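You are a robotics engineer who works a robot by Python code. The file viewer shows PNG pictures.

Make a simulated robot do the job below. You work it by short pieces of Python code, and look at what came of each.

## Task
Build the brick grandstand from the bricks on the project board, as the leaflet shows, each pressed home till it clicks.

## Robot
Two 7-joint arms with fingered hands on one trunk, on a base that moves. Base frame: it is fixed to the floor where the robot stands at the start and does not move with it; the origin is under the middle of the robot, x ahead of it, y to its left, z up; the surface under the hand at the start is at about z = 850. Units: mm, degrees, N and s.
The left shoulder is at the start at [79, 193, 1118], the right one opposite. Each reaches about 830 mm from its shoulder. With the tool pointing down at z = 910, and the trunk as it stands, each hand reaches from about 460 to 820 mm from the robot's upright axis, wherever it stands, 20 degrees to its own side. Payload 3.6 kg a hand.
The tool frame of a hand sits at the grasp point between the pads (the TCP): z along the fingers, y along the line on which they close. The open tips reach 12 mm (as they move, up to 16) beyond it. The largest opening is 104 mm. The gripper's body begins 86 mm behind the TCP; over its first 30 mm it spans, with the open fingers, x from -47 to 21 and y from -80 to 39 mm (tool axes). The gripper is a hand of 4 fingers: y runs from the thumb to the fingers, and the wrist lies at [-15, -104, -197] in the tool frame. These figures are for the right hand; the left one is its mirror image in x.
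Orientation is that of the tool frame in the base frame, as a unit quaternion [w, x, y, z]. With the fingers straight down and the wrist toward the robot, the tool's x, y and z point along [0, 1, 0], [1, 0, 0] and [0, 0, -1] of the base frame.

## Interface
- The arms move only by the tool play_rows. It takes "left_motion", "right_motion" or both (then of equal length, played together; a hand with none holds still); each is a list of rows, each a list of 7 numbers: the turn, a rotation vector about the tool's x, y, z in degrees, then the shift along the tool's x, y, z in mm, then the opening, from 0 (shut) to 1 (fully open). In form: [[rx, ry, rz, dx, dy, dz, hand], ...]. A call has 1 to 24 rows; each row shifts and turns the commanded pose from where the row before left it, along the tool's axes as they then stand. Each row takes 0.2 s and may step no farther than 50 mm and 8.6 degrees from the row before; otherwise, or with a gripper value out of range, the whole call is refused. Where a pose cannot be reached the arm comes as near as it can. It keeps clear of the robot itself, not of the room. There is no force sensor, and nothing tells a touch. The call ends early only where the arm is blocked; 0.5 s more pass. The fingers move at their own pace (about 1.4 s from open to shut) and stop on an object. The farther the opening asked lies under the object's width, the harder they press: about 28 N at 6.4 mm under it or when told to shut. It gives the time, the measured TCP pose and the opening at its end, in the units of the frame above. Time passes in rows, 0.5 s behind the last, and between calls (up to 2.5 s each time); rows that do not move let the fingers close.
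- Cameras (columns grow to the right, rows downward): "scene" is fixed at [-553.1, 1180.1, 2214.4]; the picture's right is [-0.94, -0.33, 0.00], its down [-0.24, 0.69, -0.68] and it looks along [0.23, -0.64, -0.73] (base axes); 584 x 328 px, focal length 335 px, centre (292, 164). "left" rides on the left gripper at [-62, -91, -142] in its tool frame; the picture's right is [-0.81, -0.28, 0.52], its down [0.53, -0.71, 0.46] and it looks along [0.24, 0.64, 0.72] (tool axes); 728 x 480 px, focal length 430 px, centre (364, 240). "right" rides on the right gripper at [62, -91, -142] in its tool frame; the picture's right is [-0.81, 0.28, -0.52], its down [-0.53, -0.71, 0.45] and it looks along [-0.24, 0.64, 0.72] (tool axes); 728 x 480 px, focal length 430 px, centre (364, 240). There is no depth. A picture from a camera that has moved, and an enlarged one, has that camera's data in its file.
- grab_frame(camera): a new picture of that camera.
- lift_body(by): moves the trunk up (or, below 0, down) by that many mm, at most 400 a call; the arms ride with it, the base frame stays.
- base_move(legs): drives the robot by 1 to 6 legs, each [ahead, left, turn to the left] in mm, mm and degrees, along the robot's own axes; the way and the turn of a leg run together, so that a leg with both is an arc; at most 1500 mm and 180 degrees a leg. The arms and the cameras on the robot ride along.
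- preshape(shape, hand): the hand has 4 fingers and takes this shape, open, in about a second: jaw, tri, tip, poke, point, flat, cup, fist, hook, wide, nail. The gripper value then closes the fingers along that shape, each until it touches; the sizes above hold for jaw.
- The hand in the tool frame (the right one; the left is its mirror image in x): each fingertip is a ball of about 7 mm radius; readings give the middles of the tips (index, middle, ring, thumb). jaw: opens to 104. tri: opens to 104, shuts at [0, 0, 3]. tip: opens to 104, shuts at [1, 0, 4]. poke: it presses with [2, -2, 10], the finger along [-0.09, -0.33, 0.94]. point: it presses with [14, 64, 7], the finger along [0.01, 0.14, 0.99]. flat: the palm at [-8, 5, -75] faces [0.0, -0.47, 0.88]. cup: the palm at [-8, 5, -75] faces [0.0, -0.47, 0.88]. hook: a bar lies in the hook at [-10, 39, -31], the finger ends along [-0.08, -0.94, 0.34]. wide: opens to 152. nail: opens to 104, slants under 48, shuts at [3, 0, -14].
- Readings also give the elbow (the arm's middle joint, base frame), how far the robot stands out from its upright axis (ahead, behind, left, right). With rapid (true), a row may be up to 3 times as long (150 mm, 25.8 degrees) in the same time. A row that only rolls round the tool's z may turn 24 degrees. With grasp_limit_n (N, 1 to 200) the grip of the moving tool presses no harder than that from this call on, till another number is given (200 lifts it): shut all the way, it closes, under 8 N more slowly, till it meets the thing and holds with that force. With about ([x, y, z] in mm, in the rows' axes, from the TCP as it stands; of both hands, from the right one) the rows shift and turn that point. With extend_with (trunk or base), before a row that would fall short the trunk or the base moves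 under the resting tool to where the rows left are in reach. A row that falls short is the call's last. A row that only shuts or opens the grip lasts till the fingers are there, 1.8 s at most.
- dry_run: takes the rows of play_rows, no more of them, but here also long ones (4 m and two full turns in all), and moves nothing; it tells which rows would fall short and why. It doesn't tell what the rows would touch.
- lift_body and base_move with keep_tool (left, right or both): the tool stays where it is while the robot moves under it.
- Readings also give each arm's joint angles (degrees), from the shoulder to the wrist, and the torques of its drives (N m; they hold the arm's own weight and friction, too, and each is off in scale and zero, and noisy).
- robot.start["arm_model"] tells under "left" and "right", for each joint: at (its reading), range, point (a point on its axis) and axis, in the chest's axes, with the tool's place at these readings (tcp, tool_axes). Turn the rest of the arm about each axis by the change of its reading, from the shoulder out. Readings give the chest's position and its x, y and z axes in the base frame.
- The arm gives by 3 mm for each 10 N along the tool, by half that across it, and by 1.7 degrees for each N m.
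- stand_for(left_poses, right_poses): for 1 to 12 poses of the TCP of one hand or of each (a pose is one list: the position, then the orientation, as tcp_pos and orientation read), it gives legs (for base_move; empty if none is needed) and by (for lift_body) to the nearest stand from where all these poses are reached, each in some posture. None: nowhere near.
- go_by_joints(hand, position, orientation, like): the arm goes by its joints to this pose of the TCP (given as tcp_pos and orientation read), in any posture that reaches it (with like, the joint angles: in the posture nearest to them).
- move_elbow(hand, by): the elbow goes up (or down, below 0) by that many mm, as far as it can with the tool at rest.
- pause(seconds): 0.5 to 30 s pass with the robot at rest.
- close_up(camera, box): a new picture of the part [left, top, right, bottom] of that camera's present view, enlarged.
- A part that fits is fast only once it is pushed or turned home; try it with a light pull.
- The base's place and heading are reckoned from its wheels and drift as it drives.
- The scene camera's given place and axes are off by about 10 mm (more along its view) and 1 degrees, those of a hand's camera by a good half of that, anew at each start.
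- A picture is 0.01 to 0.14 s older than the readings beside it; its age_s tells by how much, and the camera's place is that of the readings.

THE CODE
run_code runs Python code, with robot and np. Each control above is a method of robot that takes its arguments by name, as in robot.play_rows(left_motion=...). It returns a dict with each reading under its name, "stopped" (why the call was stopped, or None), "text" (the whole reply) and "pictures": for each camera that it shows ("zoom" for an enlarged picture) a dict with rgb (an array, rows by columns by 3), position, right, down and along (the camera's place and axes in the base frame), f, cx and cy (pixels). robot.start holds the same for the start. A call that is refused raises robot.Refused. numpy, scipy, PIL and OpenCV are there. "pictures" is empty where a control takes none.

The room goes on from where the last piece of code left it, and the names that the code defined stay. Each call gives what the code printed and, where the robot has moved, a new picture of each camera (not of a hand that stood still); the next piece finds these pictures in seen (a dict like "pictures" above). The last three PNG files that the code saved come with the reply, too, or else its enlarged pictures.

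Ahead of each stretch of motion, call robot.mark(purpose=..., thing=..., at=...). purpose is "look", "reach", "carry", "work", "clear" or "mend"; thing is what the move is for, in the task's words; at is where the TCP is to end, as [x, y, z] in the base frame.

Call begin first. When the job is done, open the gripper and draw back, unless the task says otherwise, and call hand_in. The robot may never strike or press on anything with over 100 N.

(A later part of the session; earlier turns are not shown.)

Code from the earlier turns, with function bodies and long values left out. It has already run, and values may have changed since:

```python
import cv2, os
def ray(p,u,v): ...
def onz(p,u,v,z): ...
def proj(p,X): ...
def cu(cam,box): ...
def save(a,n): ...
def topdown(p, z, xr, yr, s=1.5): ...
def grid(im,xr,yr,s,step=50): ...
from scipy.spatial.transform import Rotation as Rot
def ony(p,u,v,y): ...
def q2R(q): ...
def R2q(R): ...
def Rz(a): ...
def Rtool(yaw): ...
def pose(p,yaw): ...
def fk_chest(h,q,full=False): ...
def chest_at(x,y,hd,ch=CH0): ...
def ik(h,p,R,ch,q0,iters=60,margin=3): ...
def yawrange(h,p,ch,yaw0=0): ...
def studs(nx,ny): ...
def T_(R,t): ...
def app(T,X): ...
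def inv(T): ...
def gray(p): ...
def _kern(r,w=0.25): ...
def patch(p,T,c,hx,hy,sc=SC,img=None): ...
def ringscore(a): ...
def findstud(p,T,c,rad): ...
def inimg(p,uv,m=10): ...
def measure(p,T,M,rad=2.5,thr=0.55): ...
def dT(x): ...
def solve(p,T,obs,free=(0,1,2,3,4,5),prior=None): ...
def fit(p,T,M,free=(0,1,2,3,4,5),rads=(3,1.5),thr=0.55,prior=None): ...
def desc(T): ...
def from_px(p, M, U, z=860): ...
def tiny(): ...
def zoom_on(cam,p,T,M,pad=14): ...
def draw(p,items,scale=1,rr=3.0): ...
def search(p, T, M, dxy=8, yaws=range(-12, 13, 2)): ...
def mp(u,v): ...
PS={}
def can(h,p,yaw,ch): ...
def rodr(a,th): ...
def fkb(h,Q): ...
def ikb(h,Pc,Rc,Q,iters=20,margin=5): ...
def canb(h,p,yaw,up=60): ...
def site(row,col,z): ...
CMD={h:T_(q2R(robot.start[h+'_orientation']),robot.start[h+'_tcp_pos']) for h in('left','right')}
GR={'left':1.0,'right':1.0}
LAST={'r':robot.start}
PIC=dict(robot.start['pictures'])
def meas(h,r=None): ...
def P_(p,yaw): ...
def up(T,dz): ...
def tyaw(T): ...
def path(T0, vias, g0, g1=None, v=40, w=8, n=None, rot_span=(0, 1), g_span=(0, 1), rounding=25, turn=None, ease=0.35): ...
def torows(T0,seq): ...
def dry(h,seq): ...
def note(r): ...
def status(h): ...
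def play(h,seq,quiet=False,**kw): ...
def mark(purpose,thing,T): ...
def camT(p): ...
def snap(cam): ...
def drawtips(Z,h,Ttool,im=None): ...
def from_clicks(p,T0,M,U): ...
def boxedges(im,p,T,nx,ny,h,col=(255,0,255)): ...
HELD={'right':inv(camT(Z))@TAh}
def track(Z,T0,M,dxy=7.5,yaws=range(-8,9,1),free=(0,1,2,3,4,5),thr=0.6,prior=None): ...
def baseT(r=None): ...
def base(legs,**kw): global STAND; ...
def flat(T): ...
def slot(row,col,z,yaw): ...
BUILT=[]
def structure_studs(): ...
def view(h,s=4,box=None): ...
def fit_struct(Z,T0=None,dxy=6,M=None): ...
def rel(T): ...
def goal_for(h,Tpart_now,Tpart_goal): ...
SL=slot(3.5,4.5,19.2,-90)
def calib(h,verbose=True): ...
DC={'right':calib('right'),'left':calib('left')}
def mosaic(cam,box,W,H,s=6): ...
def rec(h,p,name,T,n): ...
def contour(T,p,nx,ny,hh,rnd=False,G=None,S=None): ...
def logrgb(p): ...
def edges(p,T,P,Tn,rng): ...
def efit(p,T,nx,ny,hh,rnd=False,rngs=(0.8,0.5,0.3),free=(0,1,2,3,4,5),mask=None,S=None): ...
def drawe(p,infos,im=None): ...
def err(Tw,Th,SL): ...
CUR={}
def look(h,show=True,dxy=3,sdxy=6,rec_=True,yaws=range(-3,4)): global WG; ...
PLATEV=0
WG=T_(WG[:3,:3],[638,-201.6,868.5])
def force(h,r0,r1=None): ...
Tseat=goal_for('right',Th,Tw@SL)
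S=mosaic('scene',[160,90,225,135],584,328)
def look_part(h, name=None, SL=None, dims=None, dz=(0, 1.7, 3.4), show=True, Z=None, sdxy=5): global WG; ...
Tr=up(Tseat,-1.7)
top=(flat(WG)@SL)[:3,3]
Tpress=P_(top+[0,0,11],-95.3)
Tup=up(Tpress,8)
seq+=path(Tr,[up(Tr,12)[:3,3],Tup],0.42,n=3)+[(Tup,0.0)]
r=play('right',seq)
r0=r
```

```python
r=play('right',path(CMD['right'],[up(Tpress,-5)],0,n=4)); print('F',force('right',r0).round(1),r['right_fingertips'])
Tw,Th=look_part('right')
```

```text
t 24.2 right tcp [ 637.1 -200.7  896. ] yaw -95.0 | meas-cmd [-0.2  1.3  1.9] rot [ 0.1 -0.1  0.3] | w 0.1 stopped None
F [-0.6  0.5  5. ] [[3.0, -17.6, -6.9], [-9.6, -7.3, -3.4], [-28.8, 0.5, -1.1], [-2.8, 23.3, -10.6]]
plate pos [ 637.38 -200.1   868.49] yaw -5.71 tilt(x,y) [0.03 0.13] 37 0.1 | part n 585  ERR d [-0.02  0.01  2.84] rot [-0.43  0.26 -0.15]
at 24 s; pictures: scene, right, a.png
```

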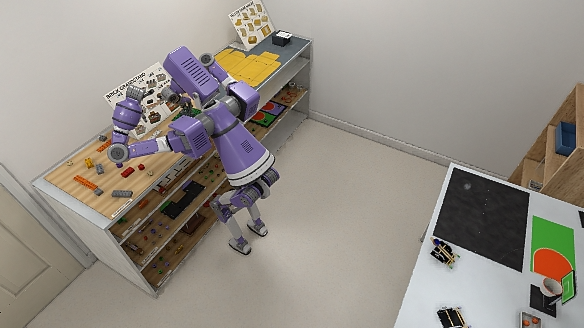

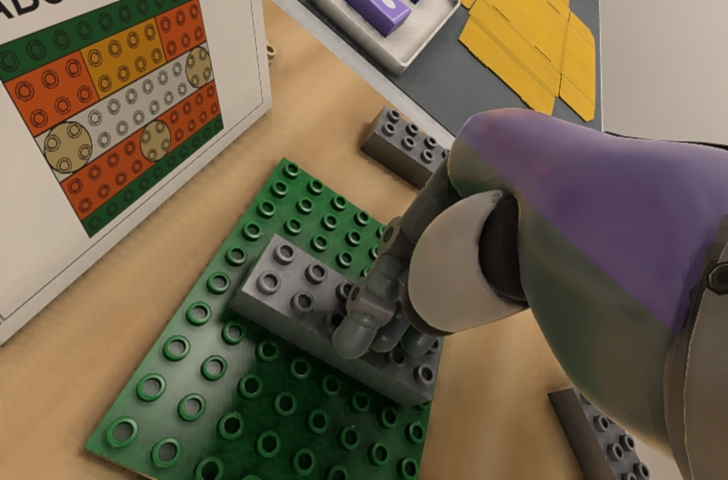

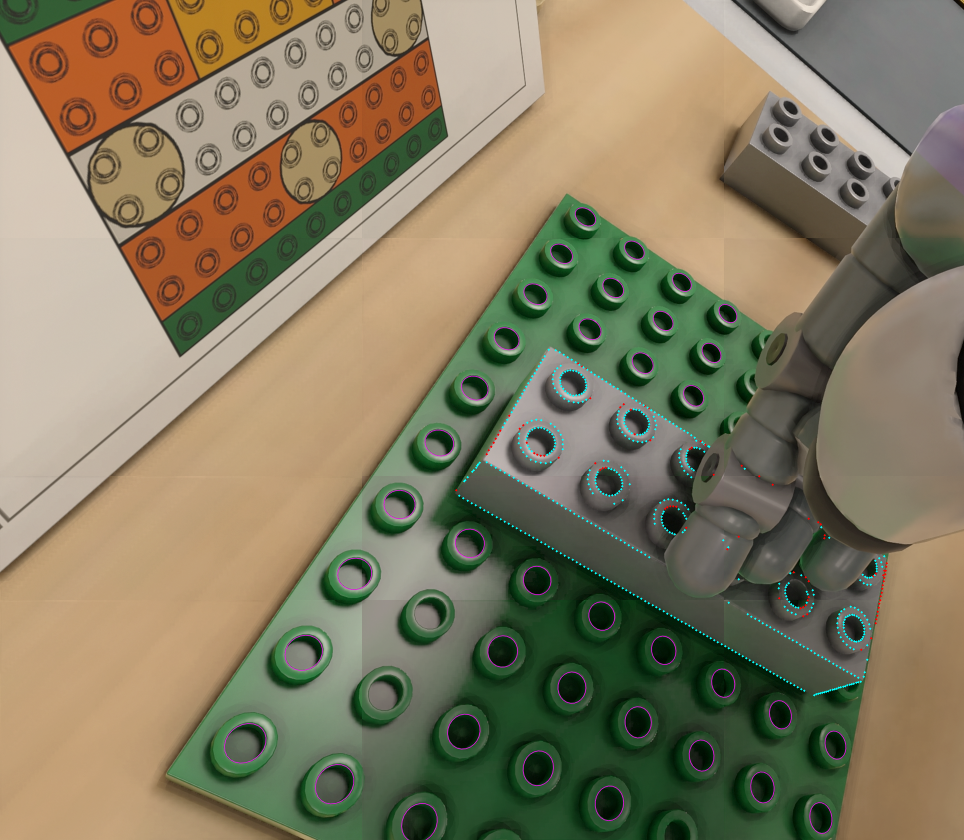

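```python
def shape(h,s):
    r=robot.preshape(shape=s,hand=h); note(r); GR[h]=1.0
    print(s,r[h+'_grip_width'],r[h+'_fingertips'],r['stopped']); return r
Tup=up(Tpress,22)
mark('mend','grey 2x6 brick',Tup)
r=play('right',path(CMD['right'],[Tup],0,0.3,n=3,g_span=(0.4,1)))
r=shape('right','poke'); r0=r
Tw,Th=look_part('right')
S=mosaic('scene',[160,85,225,135],584,328); save(cv2.resize(S['rgb'],None,fx=3,fy=3,interpolation=cv2.INTER_CUBIC),'b.png')
```

```text
t 25.3 right tcp [ 636.2 -201.4  920.3] yaw -95.0 | meas-cmd [-1.1  0.6 -0.8] rot [ 0.1 -0.   0.3] | w 7.9 stopped None
poke 0.0 [[2.0, 6.0, 4.8], [-8.6, -2.7, -44.3], [-24.9, -7.7, -52.8], [10.3, 1.0, -39.1]] None
plate pos [ 637.39 -199.08  867.36] yaw -5.65 tilt(x,y) [0.05 0.03] 39 0.08 | part n 610  ERR d [-0.03 -0.02  2.77] rot [-0.35  0.32 -0.15]
at 27 s; pictures: scene, right, a.png, b.png
```

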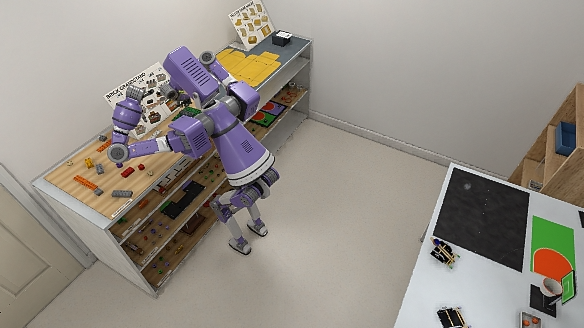

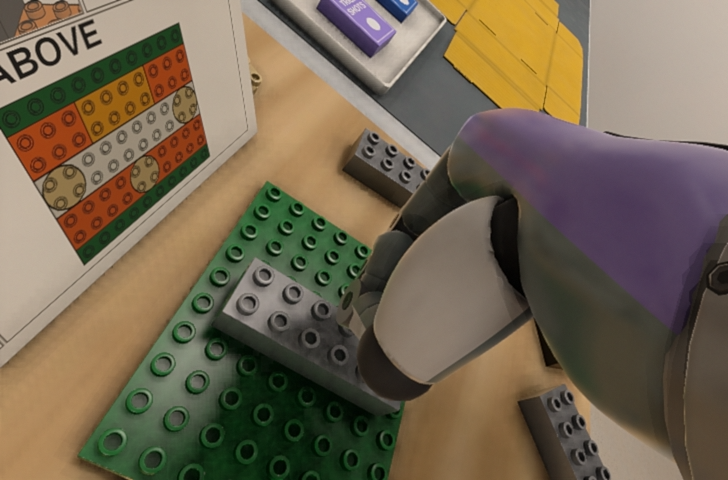

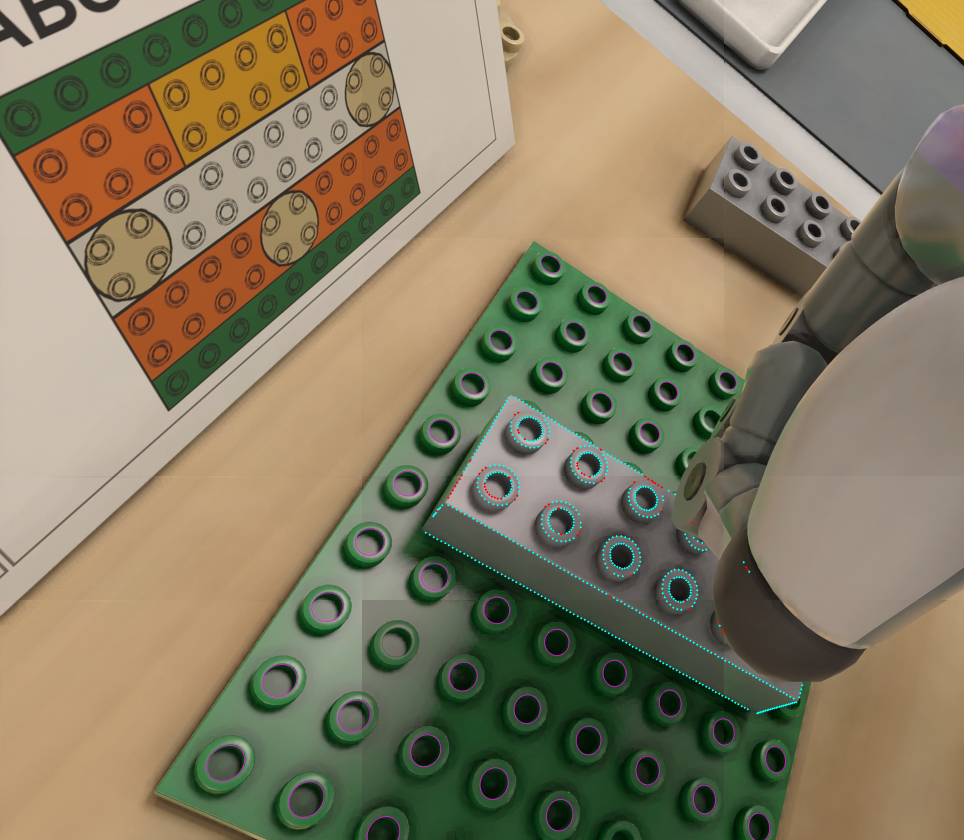

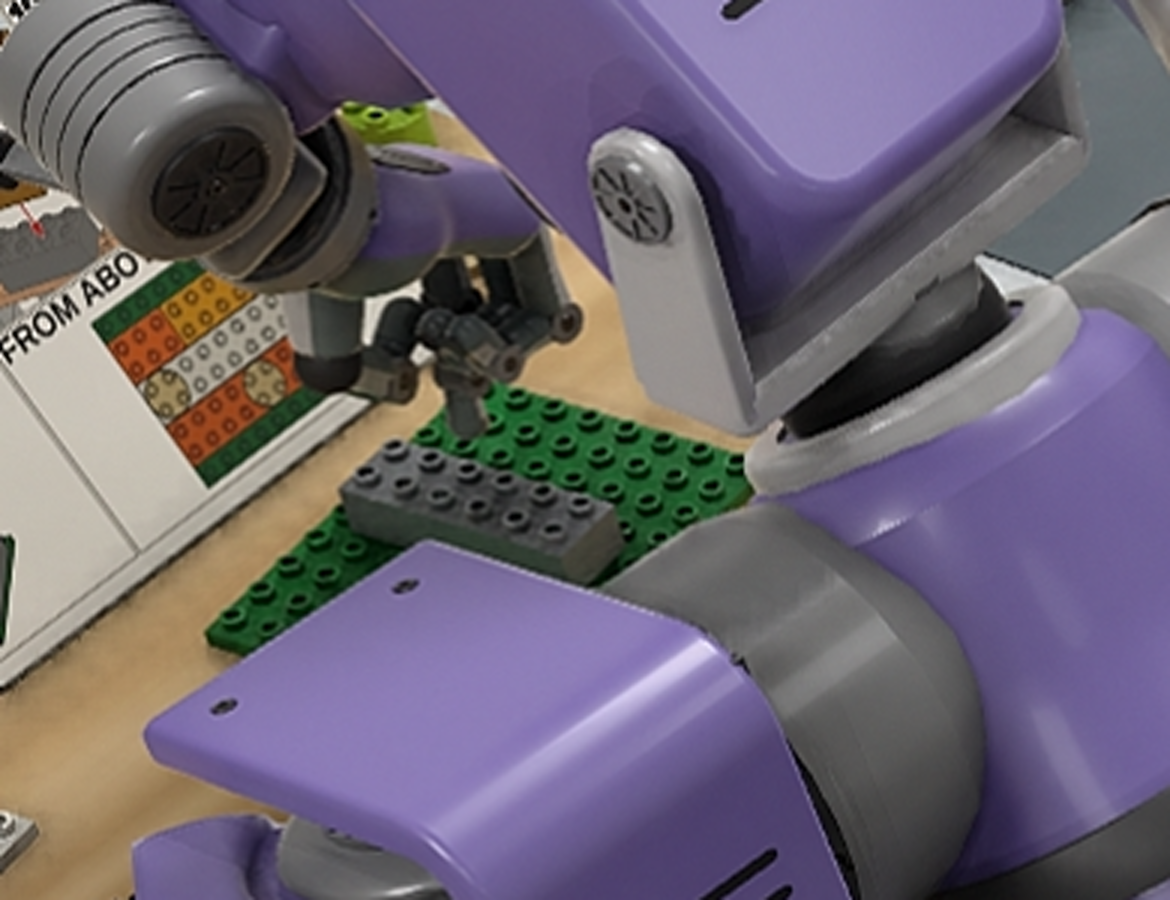

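```python
print(snap('right').keys())
print(robot.dry_run(right_motion=[[0,0,0,0,0,0,1]])['text'], CMD['right'][:3,3])
TIP={'right':np.array([2.3,3.0,4.0]),'left':np.array([-2.3,3.0,4.0])}
def poke_pose(h,X,yaw,tilt=0):
    # tool pose that puts the middle of the poking fingertip at X
    R=Rtool(yaw)@Rot.from_euler('x',tilt,degrees=True).as_matrix(); return T_(R,X-R@TIP[h])
top=(flat(WG)@SL)[:3,3]; top[2]=868.4+19.2
Tpress=poke_pose('right',top+[0,0,-4.15+7],-95.3)
print(Tpress[:3,3])
mark('work','grey 2x6 brick',Tpress)
r=play('right',path(CMD['right'],[up(Tpress,14)[:3,3],up(Tpress,-3)],GR['right'],n=6)); print('F',force('right',r0).round(1),r['right_fingertips'])
Tw,Th=look_part('right')
```

```text
dict_keys(['stopped', 'text', 'taken', 'pictures'])
every row is in reach
right fingertips at the last pose, as now bent (base frame): [[639.0, -208.0, 916.0], [629.0, -198.0, 967.0], [613.0, -192.0, 974.0], [648.0, -204.0, 960.0]] [ 637.26945081 -202.02138545  921.06982028]
[ 635.371977   -195.87714291  894.45      ]
t 28.7 right tcp [ 634.6 -197.5  897.1] yaw -95.0 | meas-cmd [-0.8 -1.6  5.6] rot [-0.2 -0.3  0.3] | w 0.0 stopped None
F [-2.  -2.3 12.4] [[3.5, 0.1, 3.6], [-9.6, -4.0, -47.0], [-24.4, -7.8, -55.2], [6.4, -2.6, -41.0]]
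plate pos [ 636.77 -200.02  868.35] yaw -5.72 tilt(x,y) [0.03 0.07] 37 0.08 | part n 445  ERR d [0.03 0.26 2.67] rot [-1.17  0.28 -0.12]
at 29 s; pictures: scene, right, a.png
```

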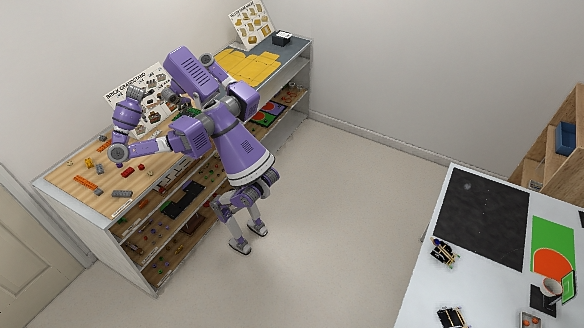

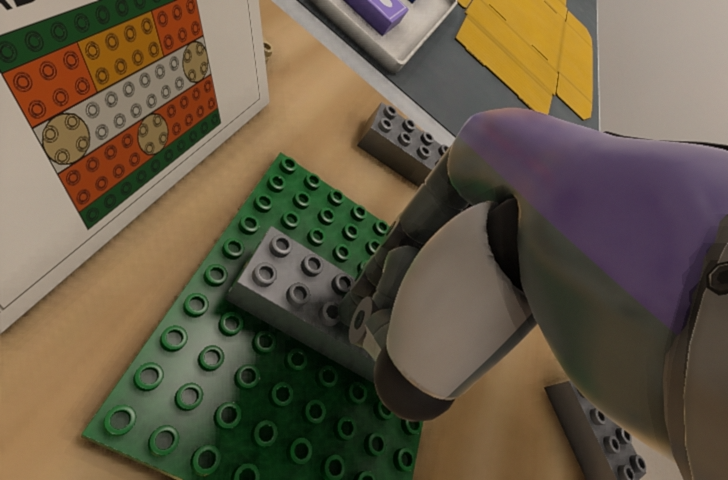

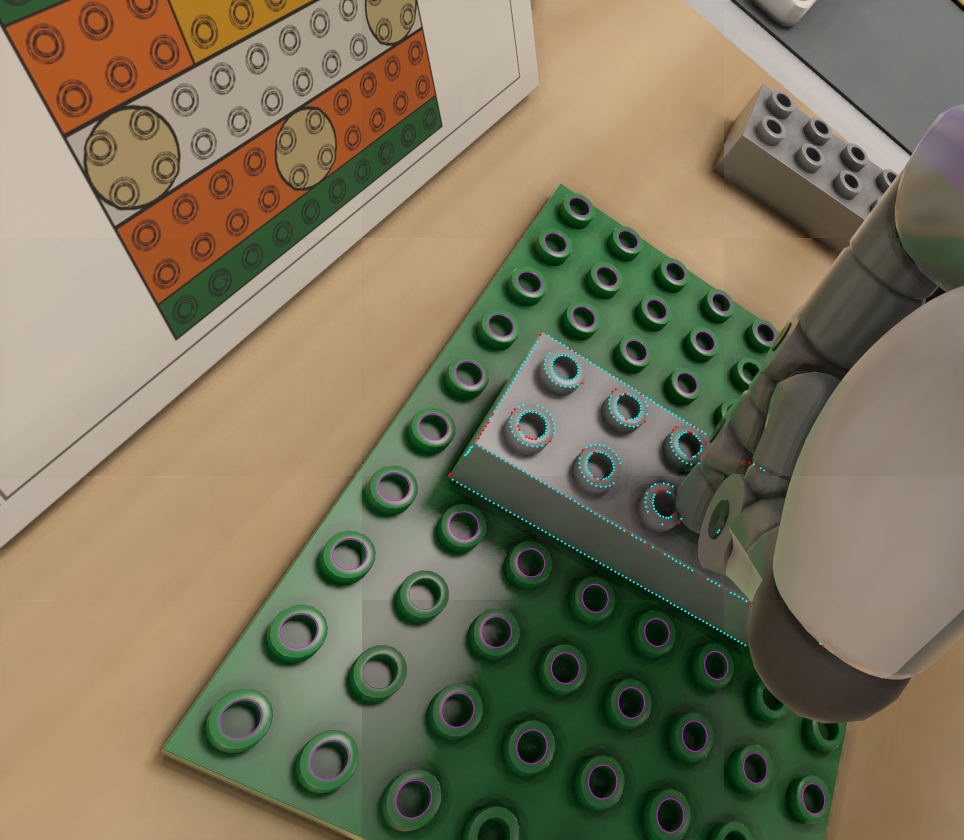

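```python
for d in(-7,-11,-15):
    r=play('right',path(CMD['right'],[up(Tpress,d)],GR['right'],n=2)); F=force('right',r0); print('F',F.round(1),r['right_fingertips'][0])
    Tw,Th=look_part('right')
    if err(Tw,Th,SL)[2,3]<0.7 or r['stopped'] or abs(r['right_fingertips'][0][1])>7: break
```

```text
t 29.4 right tcp [ 635.  -196.9  893.5] yaw -95.0 | meas-cmd [-0.4 -1.   6. ] rot [-0.4 -0.3  0.3] | w 0.0 stopped None
F [-2.3 -3.1 17.5] [3.3, -0.8, 2.6]
plate pos [ 637.69 -201.15  867.37] yaw -5.65 tilt(x,y) [-0.   0.1] 38 0.12 | part n 459  ERR d [0.06 1.98 1.38] rot [-5.86  0.55 -0.12]
t 30.3 right tcp [ 636.2 -196.   891.8] yaw -95.2 | meas-cmd [ 0.8 -0.1  8.3] rot [-0.4 -0.6  0.1] | w 0.0 stopped None
F [-2.1 -2.2 20.9] [2.0, -1.6, 2.9]
plate pos [ 637.25 -201.01  866.74] yaw -5.69 tilt(x,y) [0.11 0.11] 38 0.09 | part n 431  ERR d [-0.01 -0.16 -0.18] rot [-0.26  0.04 -0.08]
at 30 s; pictures: scene, right, a.png
```

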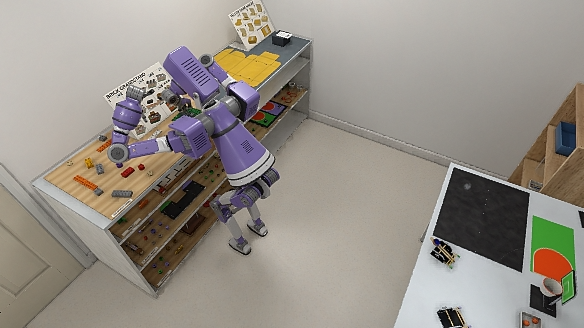

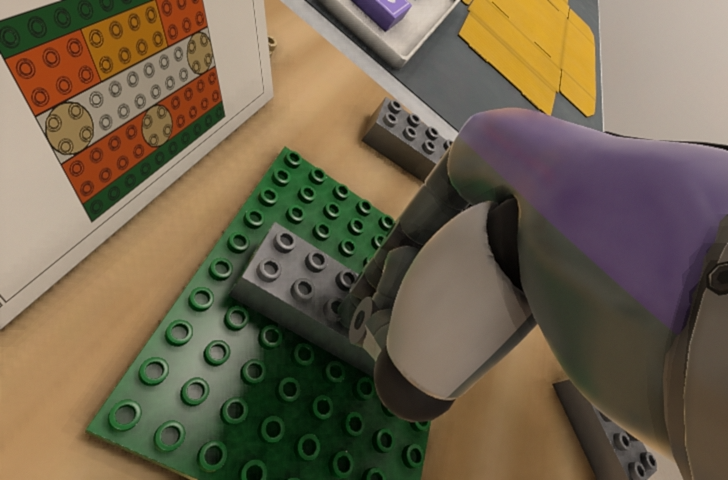

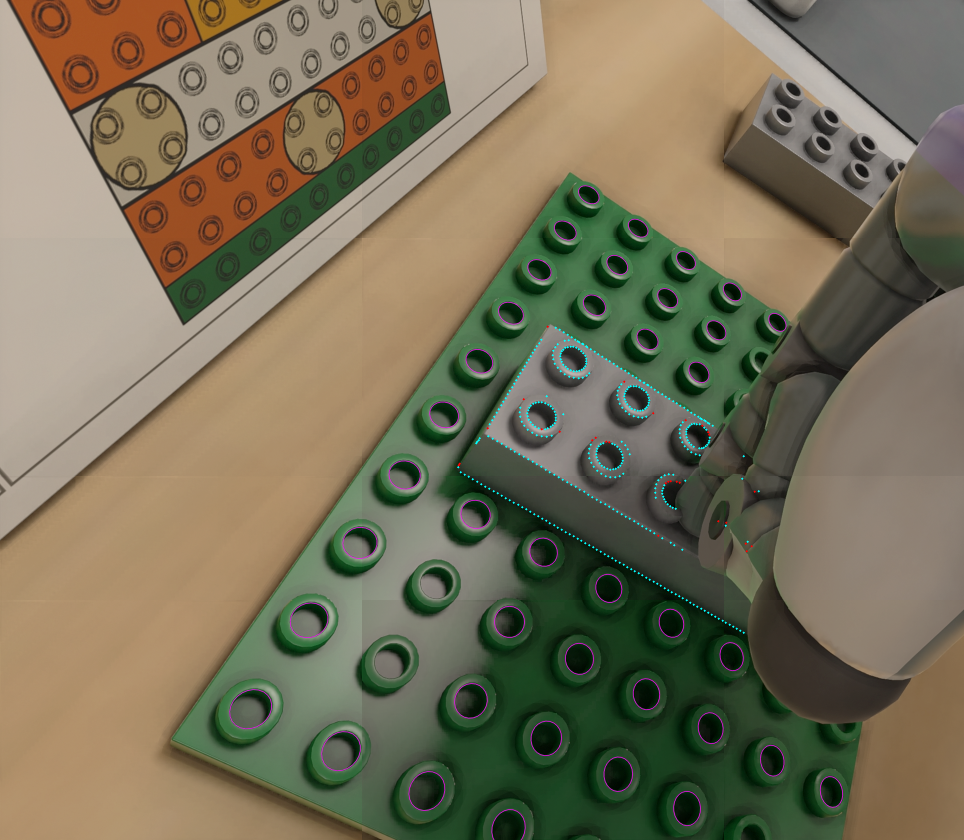

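```python
r=play('right',path(CMD['right'],[up(Tpress,-14)],GR['right'],n=2)); print(force('right',r0).round(1))
Tup=up(Tpress,35); mark('clear','grey 2x6 brick',Tup)
r=play('right',path(CMD['right'],[Tup],GR['right'],v=25))
Tw,Th=look_part('right',dz=(0,2.8)); Z=CUR['right']['Z']
TIP={'right':np.array([2.3,-1.0,3.5]),'left':np.array([-2.3,-1.0,3.5])}
ZP=868.3; ZB=ZP+12.8
Ds=T_(Rz(-5.25),[638,-202.3,ZP])@inv(T_(Rz(-4.15),[645.53,-194.35,865.9]))
WP={k:Ds@flat(v[0]) for k,v in PS.items()}
def locate(h,k,Z=None,dxy=7,dims=None,show=False,yaws=range(-4,5),free=(0,1,2,3,4,5)):
    M=PS[k][1]; nx=2; ny=len(M)//2; hh=6.4 if k[0] in 'OWT' else 19.2; rnd=k in('Rr','Gr','Pr') or k[0]=='T'
    if Z is None:
        snap(h); p=dict(PIC[h]); C=camT(p)@DC[h]; p['position']=C[:3,3]; p['right'],p['down'],p['along']=C[:3,:3].T
        pts=np.vstack([M+[a,b,c] for a in(-18,18) for b in(-18,18) for c in(0,-hh-5)])
        uv=proj(p,app(WP[k],pts)); l,t=np.maximum(uv.min(0),0).astype(int); r_,b=np.minimum(uv.max(0)+1,[728,480]).astype(int)
        Z=mosaic(h,[l,t,r_,b],728,480,s=4)
    T,s=search(Z,flat(WP[k]),M,dxy,yaws)
    T,o,rr=fit(Z,T,M,thr=0.6,rads=(2.5,1.5),free=(0,1,5))
    if len(o)>=4: T,o,rr=fit(Z,T,M,thr=0.6,rads=(1.5,),free=(0,1,2,5))
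    T,e=efit(Z,T,nx,ny,hh,rnd,rngs=(1.0,0.7,0.45,0.3),free=free)
    print(k,desc(T),'studs',len(o),'edges',e['n'],'moved',(T[:3,3]-WP[k][:3,3]).round(1))
    if show: save(cv2.resize(drawe(Z,[e]),None,fx=0.6,fy=0.6,interpolation=cv2.INTER_AREA),'b.png')
    return T,e,Z
T,e,_=locate('right','B',show=True)
```

```text
t 31.1 right tcp [ 635.9 -197.7  891.3] yaw -95.4 | meas-cmd [ 0.5 -1.8 10.8] rot [-0.6 -0.4 -0.1] | w 0.0 stopped None
[-3.  -5.2 24.6]
t 32.0 right tcp [ 634.8 -196.8  928.6] yaw -95.0 | meas-cmd [-0.6 -0.9 -0.9] rot [-0.1  0.1  0.3] | w 0.0 stopped None
plate pos [ 637.26 -201.48  868.13] yaw -5.58 tilt(x,y) [0.05 0.04] 41 0.09 | part n 652  ERR d [-0.04 -0.18 -0.2 ] rot [-0.12  0.19 -0.14]
B pos [ 601.52 -349.17  880.51] yaw 87.23 tilt(x,y) [-0.03  0.2 ] studs 8 edges 406 moved [-0.4 -0.1 -0.6]
at 32 s; pictures: scene, right, a.png, b.png
```

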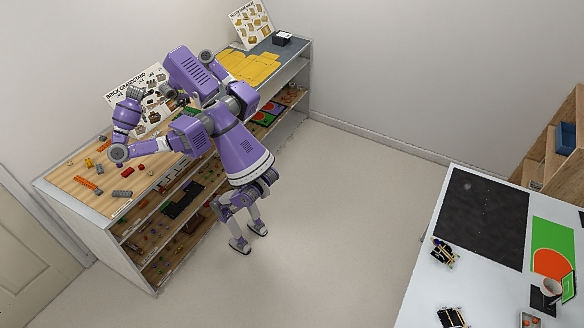

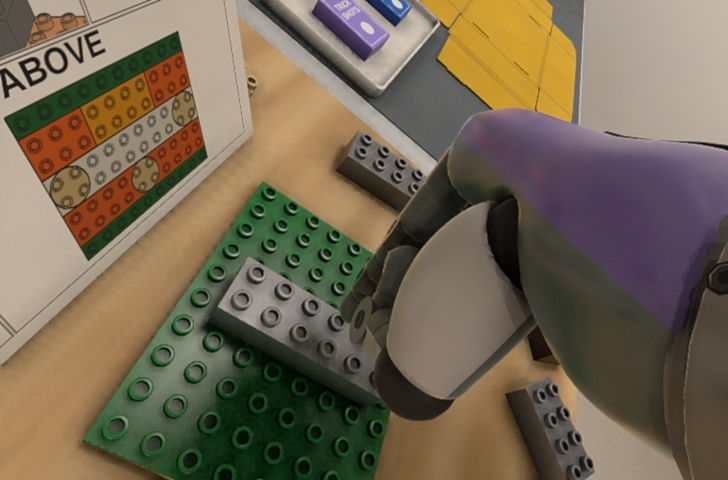

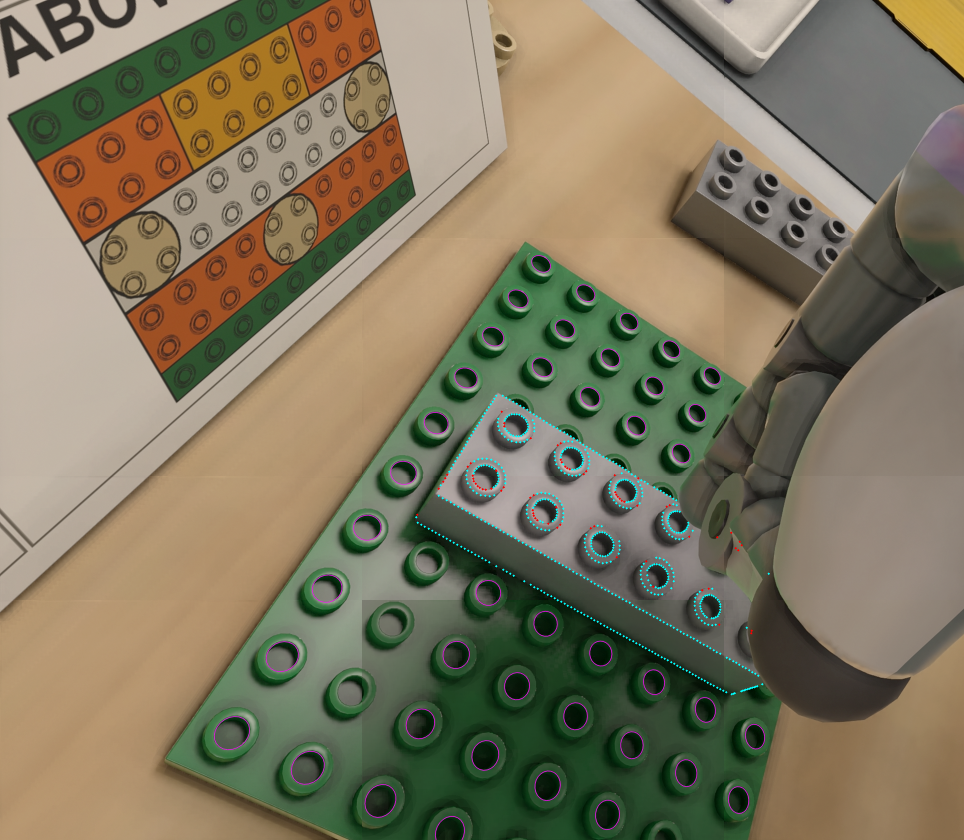

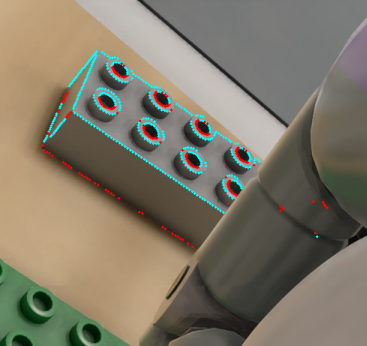

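```python
BUILT.append(('A',SL,2,6,19.2)); PLATEV+=1
WP['B']=flat(T); WP['B'][2,3]=ZB
def pyaw(T): return np.degrees(np.arctan2(T[1,0],T[0,0]))
def near(a,ref,mod): return a+mod*np.round((ref-a)/mod)
CT={h:None for h in CMD}
CT['right']=T_(np.array([[-0.8107,-0.5323,-0.2437],[0.2744,-0.7133,0.6450],[-0.5171,0.4558,0.7243]]),[62.9,-90.6,-141.7])
CT['left']=T_(np.array([[-0.8107,0.5323,0.2437],[-0.2744,-0.7133,0.6450],[0.5171,0.4558,0.7243]]),[-62.9,-90.6,-141.7])
for h in CT:
    U,_,Vt=np.linalg.svd(CT[h][:3,:3]); CT[h][:3,:3]=U@Vt
def grasp_pose(k,yaw_ref,z,off=(0,0),mod=180,dyaw=0):
    # off: where the part's middle is to lie in the tool's x,y
    y=near(pyaw(WP[k]),yaw_ref,mod); R=Rtool(y+dyaw); p=WP[k][:3,3]-R@[off[0],off[1],0]; p[2]=z
    return T_(R,p), T_(Rz(y),WP[k][:3,3])
def hold_check(h,Tpart0,Tg,nx,ny,hh,rnd=False,dz=2,show=True,yaws=range(-8,9,1)):
    Z=view(h,4,[100,110,482,480] if h=='right' else [246,110,628,480]); M=studs(nx,ny); best=None
    for d in (dz,dz-3,dz+3):
        T0=camT(Z)@inv(CT[h]@DC[h])@inv(Tg)@up(Tpart0,-d)
        try:
            if ny>2: T,o,rr=track(Z,T0,M,7,yaws)
            else: T,s=search(Z,T0,M,6,yaws); T,o,rr=fit(Z,T,M,free=(0,1,5),rads=(2,),thr=0.55)
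            T,e=efit(Z,T,nx,ny,hh,rnd,rngs=(1.6,1.2,1.0,0.7,0.45,0.3))
        except Exception as ex: print(ex); continue
        if best is None or e['n']>best[1]['n']: best=(T,e)
    T,e=best; HELD[h]=inv(camT(Z))@T
    I=CT[h]@DC[h]@HELD[h]
    print('held n',e['n'],'in tool',I[:3,3].round(1),'rot',np.degrees(Rot.from_matrix(I[:3,:3]@(inv(Tg)@Tpart0)[:3,:3].T).as_rotvec()).round(1),LAST['r'][h+'_fingertips'])
    if show: save(cv2.resize(drawe(Z,[e]),None,fx=0.55,fy=0.55,interpolation=cv2.INTER_AREA),'a.png')
    else: tiny()
    return T
Tg,Tp0=grasp_pose('B',-90,875,(0,0))
mark('reach','grey 2x6 brick',Tg)
shape('right','jaw')
seq=path(CMD['right'],[up(Tg,50)[:3,3],Tg],1.0,0.46,g_span=(0,0.7),v=35,rounding=35)
print(len(seq),dry('right',seq)['text'][:200])
r=play('right',seq+[(Tg,0.0)]); print(r['right_fingertips'])
mark('carry','grey 2x6 brick',up(Tg,45))
r=play('right',path(Tg,[up(Tg,45)],0.0,v=25))
T=hold_check('right',Tp0,Tg,2,6,19.2)
```

```text
jaw 98.6 [[6.4, 56.8, 3.3], [-11.1, 53.9, 5.3], [-28.6, 50.9, 2.0], [0.5, -57.2, 2.5]] None
7 every row is in reach
right fingertips at the last pose, as now bent (base frame): [[605.0, -406.0, 872.0], [588.0, -402.0, 870.0], [571.0, -399.0, 873.0], [605.0, -291.0, 873.0]]
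t 36.0 right tcp [ 602.4 -348.   878.7] yaw -92.6 | meas-cmd [0.9 1.2 3.7] rot [-0.2  0.   0.1] | w 19.8 stopped None
[[6.2, 16.8, 3.8], [-11.4, 16.1, 5.0], [-28.5, 13.9, 0.3], [2.0, -22.7, 3.9]]
t 36.9 right tcp [ 602.  -350.7  919.9] yaw -92.6 | meas-cmd [ 0.5 -1.5 -0.1] rot [-0.1  0.1  0.1] | w 5.1 stopped None
held n 65 in tool [0.8 3.2 4.4] rot [ 3.5 -5.1 10.2] [[6.3, 1.1, 2.8], [-10.7, 1.2, 1.8], [-28.0, 3.6, 0.3], [1.3, -9.4, 1.1]]
at 37 s; pictures: scene, right, a.png
```

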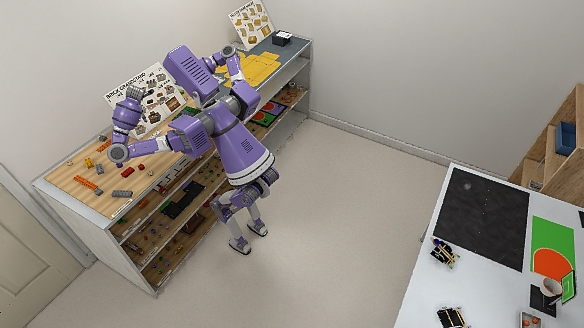

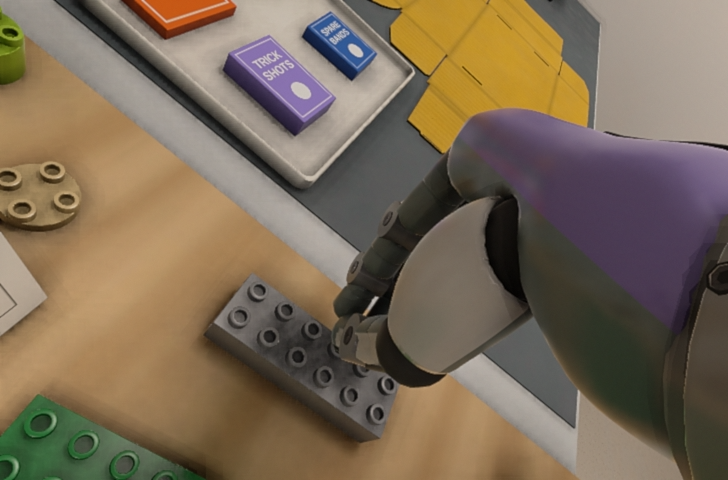

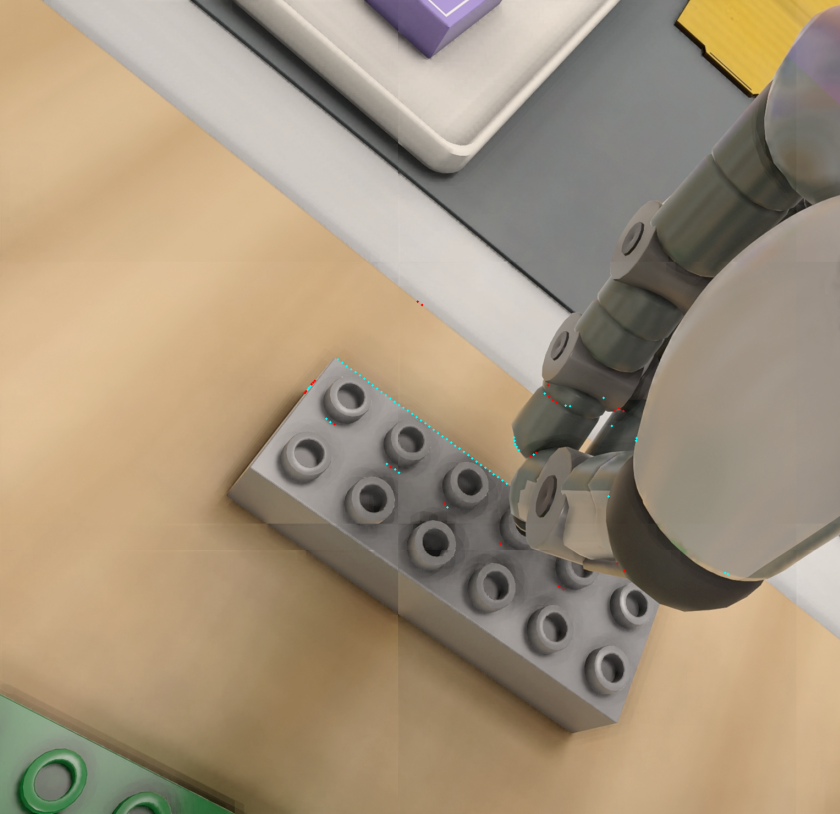

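```python
T,e,_=locate('right','B',yaws=range(-8,9)); WP['B']=flat(T)
Tg,Tp0=grasp_pose('B',-90,872.5,(0,0))
mark('mend','grey 2x6 brick',Tg)
T1=up(CMD['right'],-8)
seq=[(T1,0.46)]+[(T1,0.46)]*2+path(T1,[Tg],0.46,v=15)
r=play('right',seq+[(Tg,0.23)]); print(r['right_fingertips'])
T=hold_check('right',Tp0,Tg,2,6,19.2,dz=0)
```

```text
B pos [ 598.75 -356.    880.69] yaw 80.68 tilt(x,y) [-0.36 -0.71] studs 4 edges 244 moved [-2.8 -6.8 -0.4]
t 39.3 right tcp [ 598.  -355.5  875.4] yaw -99.2 | meas-cmd [-0.8  0.5  2.9] rot [-0.1  0.   0.1] | w 26.7 stopped None
[[6.0, 19.8, 4.9], [-11.1, 20.8, 3.9], [-28.4, 20.5, -0.4], [0.1, -18.2, 1.4]]
held n 560 in tool [ 2.   0.2 -6.2] rot [-0.2 -0.1  1.7] [[6.0, 19.8, 4.9], [-11.1, 20.8, 3.9], [-28.4, 20.5, -0.4], [0.1, -18.2, 1.4]]
at 39 s; pictures: scene, right, a.png
```

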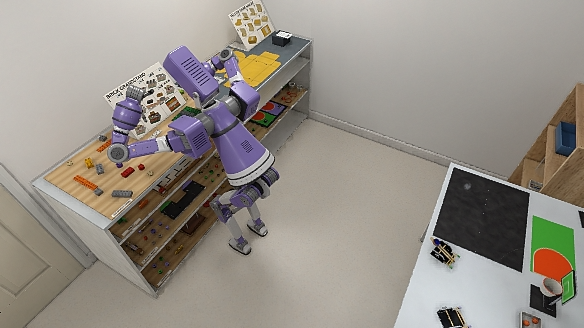

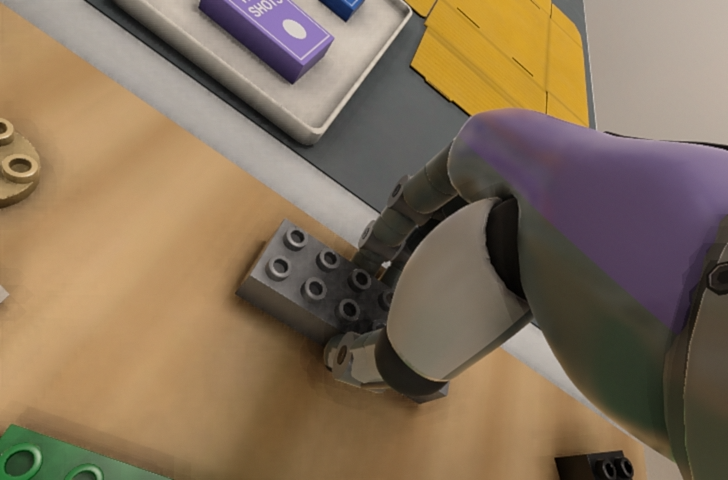

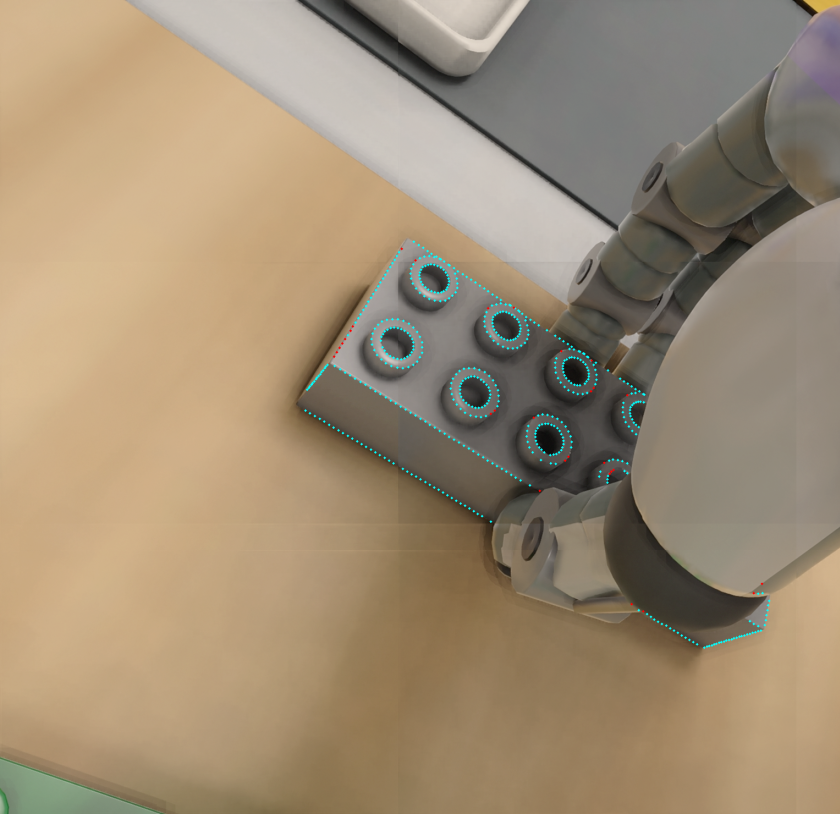

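```python
def part_now(h): return CMD[h]@CT[h]@DC[h]@HELD[h]
def carry(h,SL,lift,hover=14,purpose='carry',thing='',over=None,turn=None,sag=3,level=True,**kw):
    Tn=part_now(h); Tp=goal_for(h,Tn,flat(WG)@SL)
    if level: Tp=P_(Tp[:3,3],tyaw(Tp))
    Tv=up(Tp,hover+sag); zc=max(CMD[h][2,3]+lift,Tv[2,3]+(over or 12))
    a=CMD[h][:3,3].copy(); a[2]=zc; b=Tv[:3,3].copy(); b[2]=zc
    seq=path(CMD[h],[a,b,Tv],GR[h],rot_span=(0.15,0.85),turn=turn,**kw)
    t=dry(h,seq)['text']
    if not t.startswith('every'): print(t); return None
    mark(purpose,thing,Tp); return play(h,seq)
def refind(h,dzs=(0,2,4),yaws=range(-5,6)):
    c=CUR[h]; Z=view(h,4,[100,110,482,480] if h=='right' else [246,110,628,480]); M=studs(c['nx'],c['ny']); best=None
    for d in dzs:
        T0=up(camT(Z)@HELD[h],-d)
        try:
            if c['ny']>2: T,o,rr=track(Z,T0,M,5,yaws)
            else: T,s=search(Z,T0,M,5,yaws); T,o,rr=fit(Z,T,M,free=(0,1,5),rads=(2,),thr=0.55)
            T,e=efit(Z,T,c['nx'],c['ny'],c['h'],c.get('rnd',False),rngs=(1.6,1.2,1.0,0.7,0.45,0.3))
        except Exception as ex: print(ex); continue
        if best is None or e['n']>best[1]['n']: best=(T,e)
    T,e=best; print('refind n',e['n'],rel(inv(camT(Z)@HELD[h])@T),'in tool',(CT[h]@DC[h]@inv(camT(Z))@T)[:3,3].round(1)); HELD[h]=inv(camT(Z))@T
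SL=slot(3.5,8.5,19.2,-90); CUR['right']=dict(name='B',nx=2,ny=6,h=19.2,SL=SL)
carry('right',SL,40,hover=11,thing='grey 2x6 brick',v=30)
refind('right'); Tw,Th=look('right',dxy=0)
```

```text
t 41.0 right tcp [ 629.  -261.7  894.7] yaw -93.8 | meas-cmd [-0.1  3.1 -0.4] rot [0.2 0.2 0.1] | w 22.1 stopped None
refind n 538 d [-0.67  0.34 -2.09] rot [-0.52 -1.02 -0.47] in tool [ 2.3 -0.4 -4.1]
plate pos [ 637.65 -200.32  867.97] yaw -5.60 tilt(x,y) [0.06 0.02] 24 0.28 | held n 533 slip d [0. 0. 0.] rot [-0.01  0.01 -0.  ]
   ERR d [-1.44  3.31 10.55] rot [-0.97  0.79 -0.42] | torq [15.39, -0.74, 4.35, -2.65, -0.64, 0.54, -0.15]
at 41 s; pictures: scene, right, a.png
```

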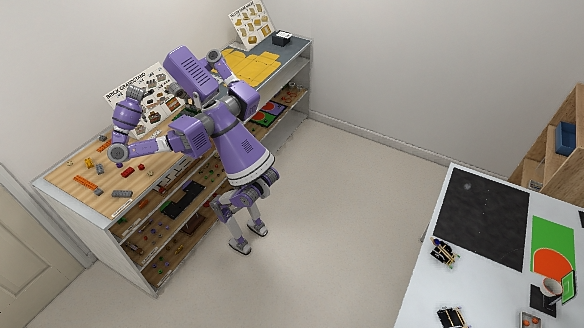

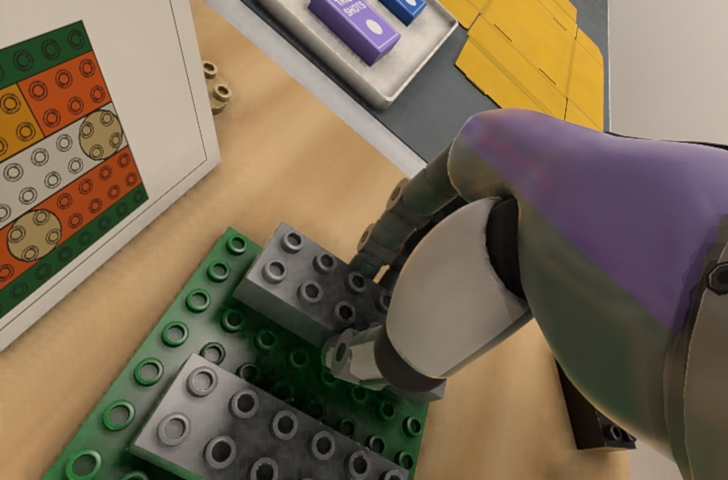

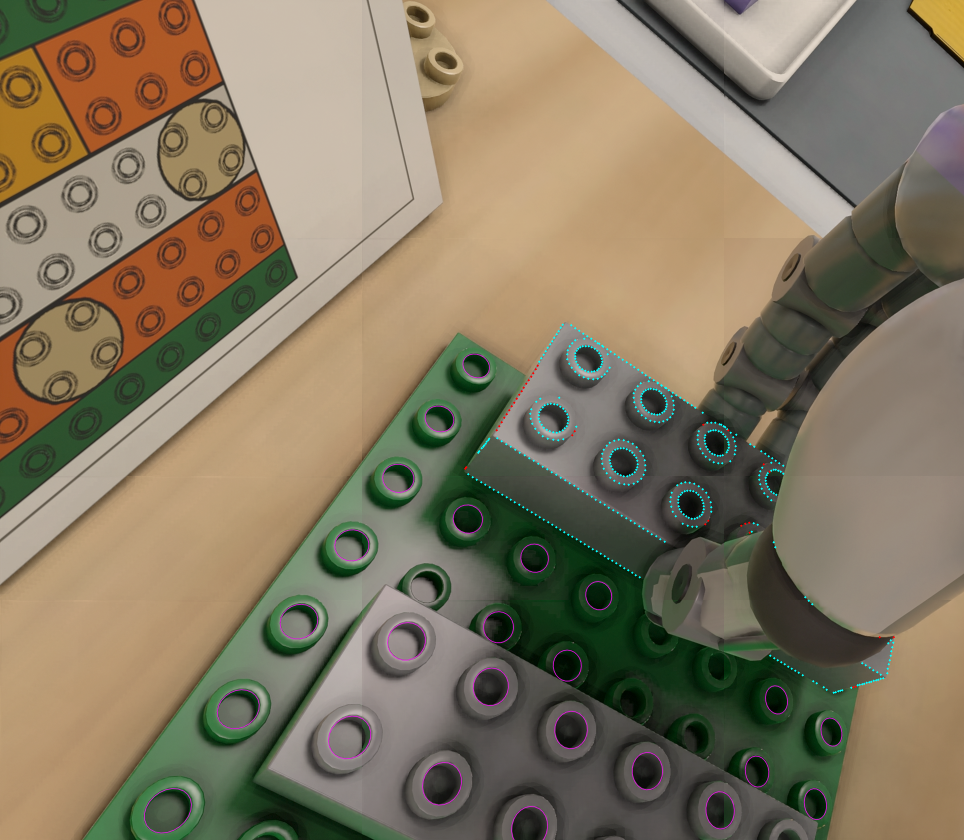

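```python
def step_to(h,dz,n=3,rot=True):
    c=CUR[h]; Tp=goal_for(h,c['Th'],WG@up(c['SL'],dz))
    return play(h,path(CMD[h],[Tp],GR[h],n=n))
step_to('right',5.3); Tw,Th=look('right',dxy=0,show=False); r0=LAST['r']
E=err(Tw,Th,SL)
if np.abs(E[:2,3]).max()<1.2:
    step_to('right',1.8,n=2); Tw,Th=look('right',dxy=1.5,rec_=False); print(force('right',r0).round(1))
```

```text
t 41.9 right tcp [ 631.  -268.2  889.9] yaw -93.3 | meas-cmd [0.7 0.  0.1] rot [0.  0.3 0.2] | w 21.0 stopped None
plate pos [ 637.14 -201.33  868.23] yaw -5.53 tilt(x,y) [0.14 0.03] 24 0.29 | held n 524 slip d [-0.1  -0.54 -0.33] rot [-1.    0.29 -0.19]
   ERR d [-0.53 -2.46  5.44] rot [ 0.17  1.05 -0.08] | torq [14.8, -1.21, 4.27, -2.96, -0.66, 0.49, -0.2]
at 42 s; pictures: scene, right, _.png
```

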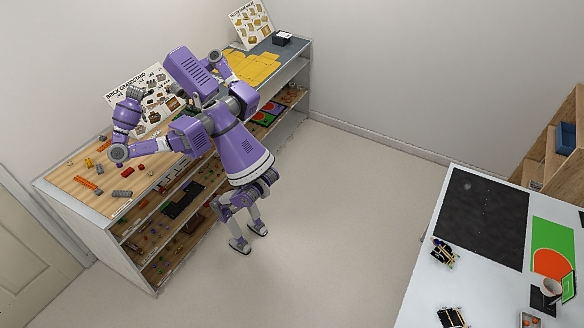

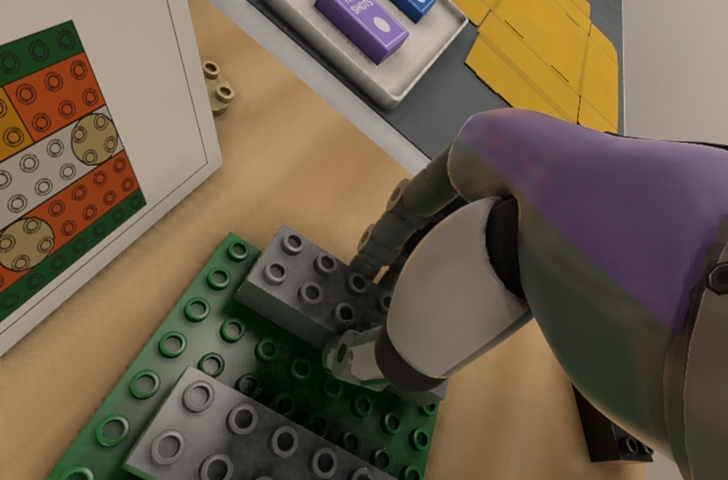

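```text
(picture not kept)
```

```python
def set_down(h,dz=1.8,first=5.0,n1=2,n2=2,still=1):
    c=CUR[h]; T1=goal_for(h,c['Th'],WG@up(c['SL'],first)); T2=goal_for(h,c['Th'],WG@up(c['SL'],dz))
    seq=path(CMD[h],[T1],GR[h],n=n1)+path(T1,[T2],GR[h],n=n2)+[(T2,GR[h])]*still
    return play(h,seq)
set_down('right'); Tw,Th=look('right',dxy=2,rec_=False); print(force('right',r0).round(1))
```

```text
t 43.5 right tcp [ 630.7 -266.1  886.6] yaw -93.4 | meas-cmd [-0.4 -0.3  0.5] rot [-0.1  0.3 -0.1] | w 24.6 stopped None
plate pos [ 637.8  -200.04  868.74] yaw -5.71 tilt(x,y) [0.07 0.05] 22 0.27 | held n 526 slip d [-0.91 -0.17 -0.82] rot [-0.11 -0.54 -0.05]
   ERR d [-0.08  0.14  3.2 ] rot [-0.74  0.07 -0.1 ] | torq [12.83, -1.5, 3.24, -2.36, -0.24, 0.05, -0.21]
[ 0.2 -0.4  4.7]
at 44 s; pictures: scene, right, a.png
```

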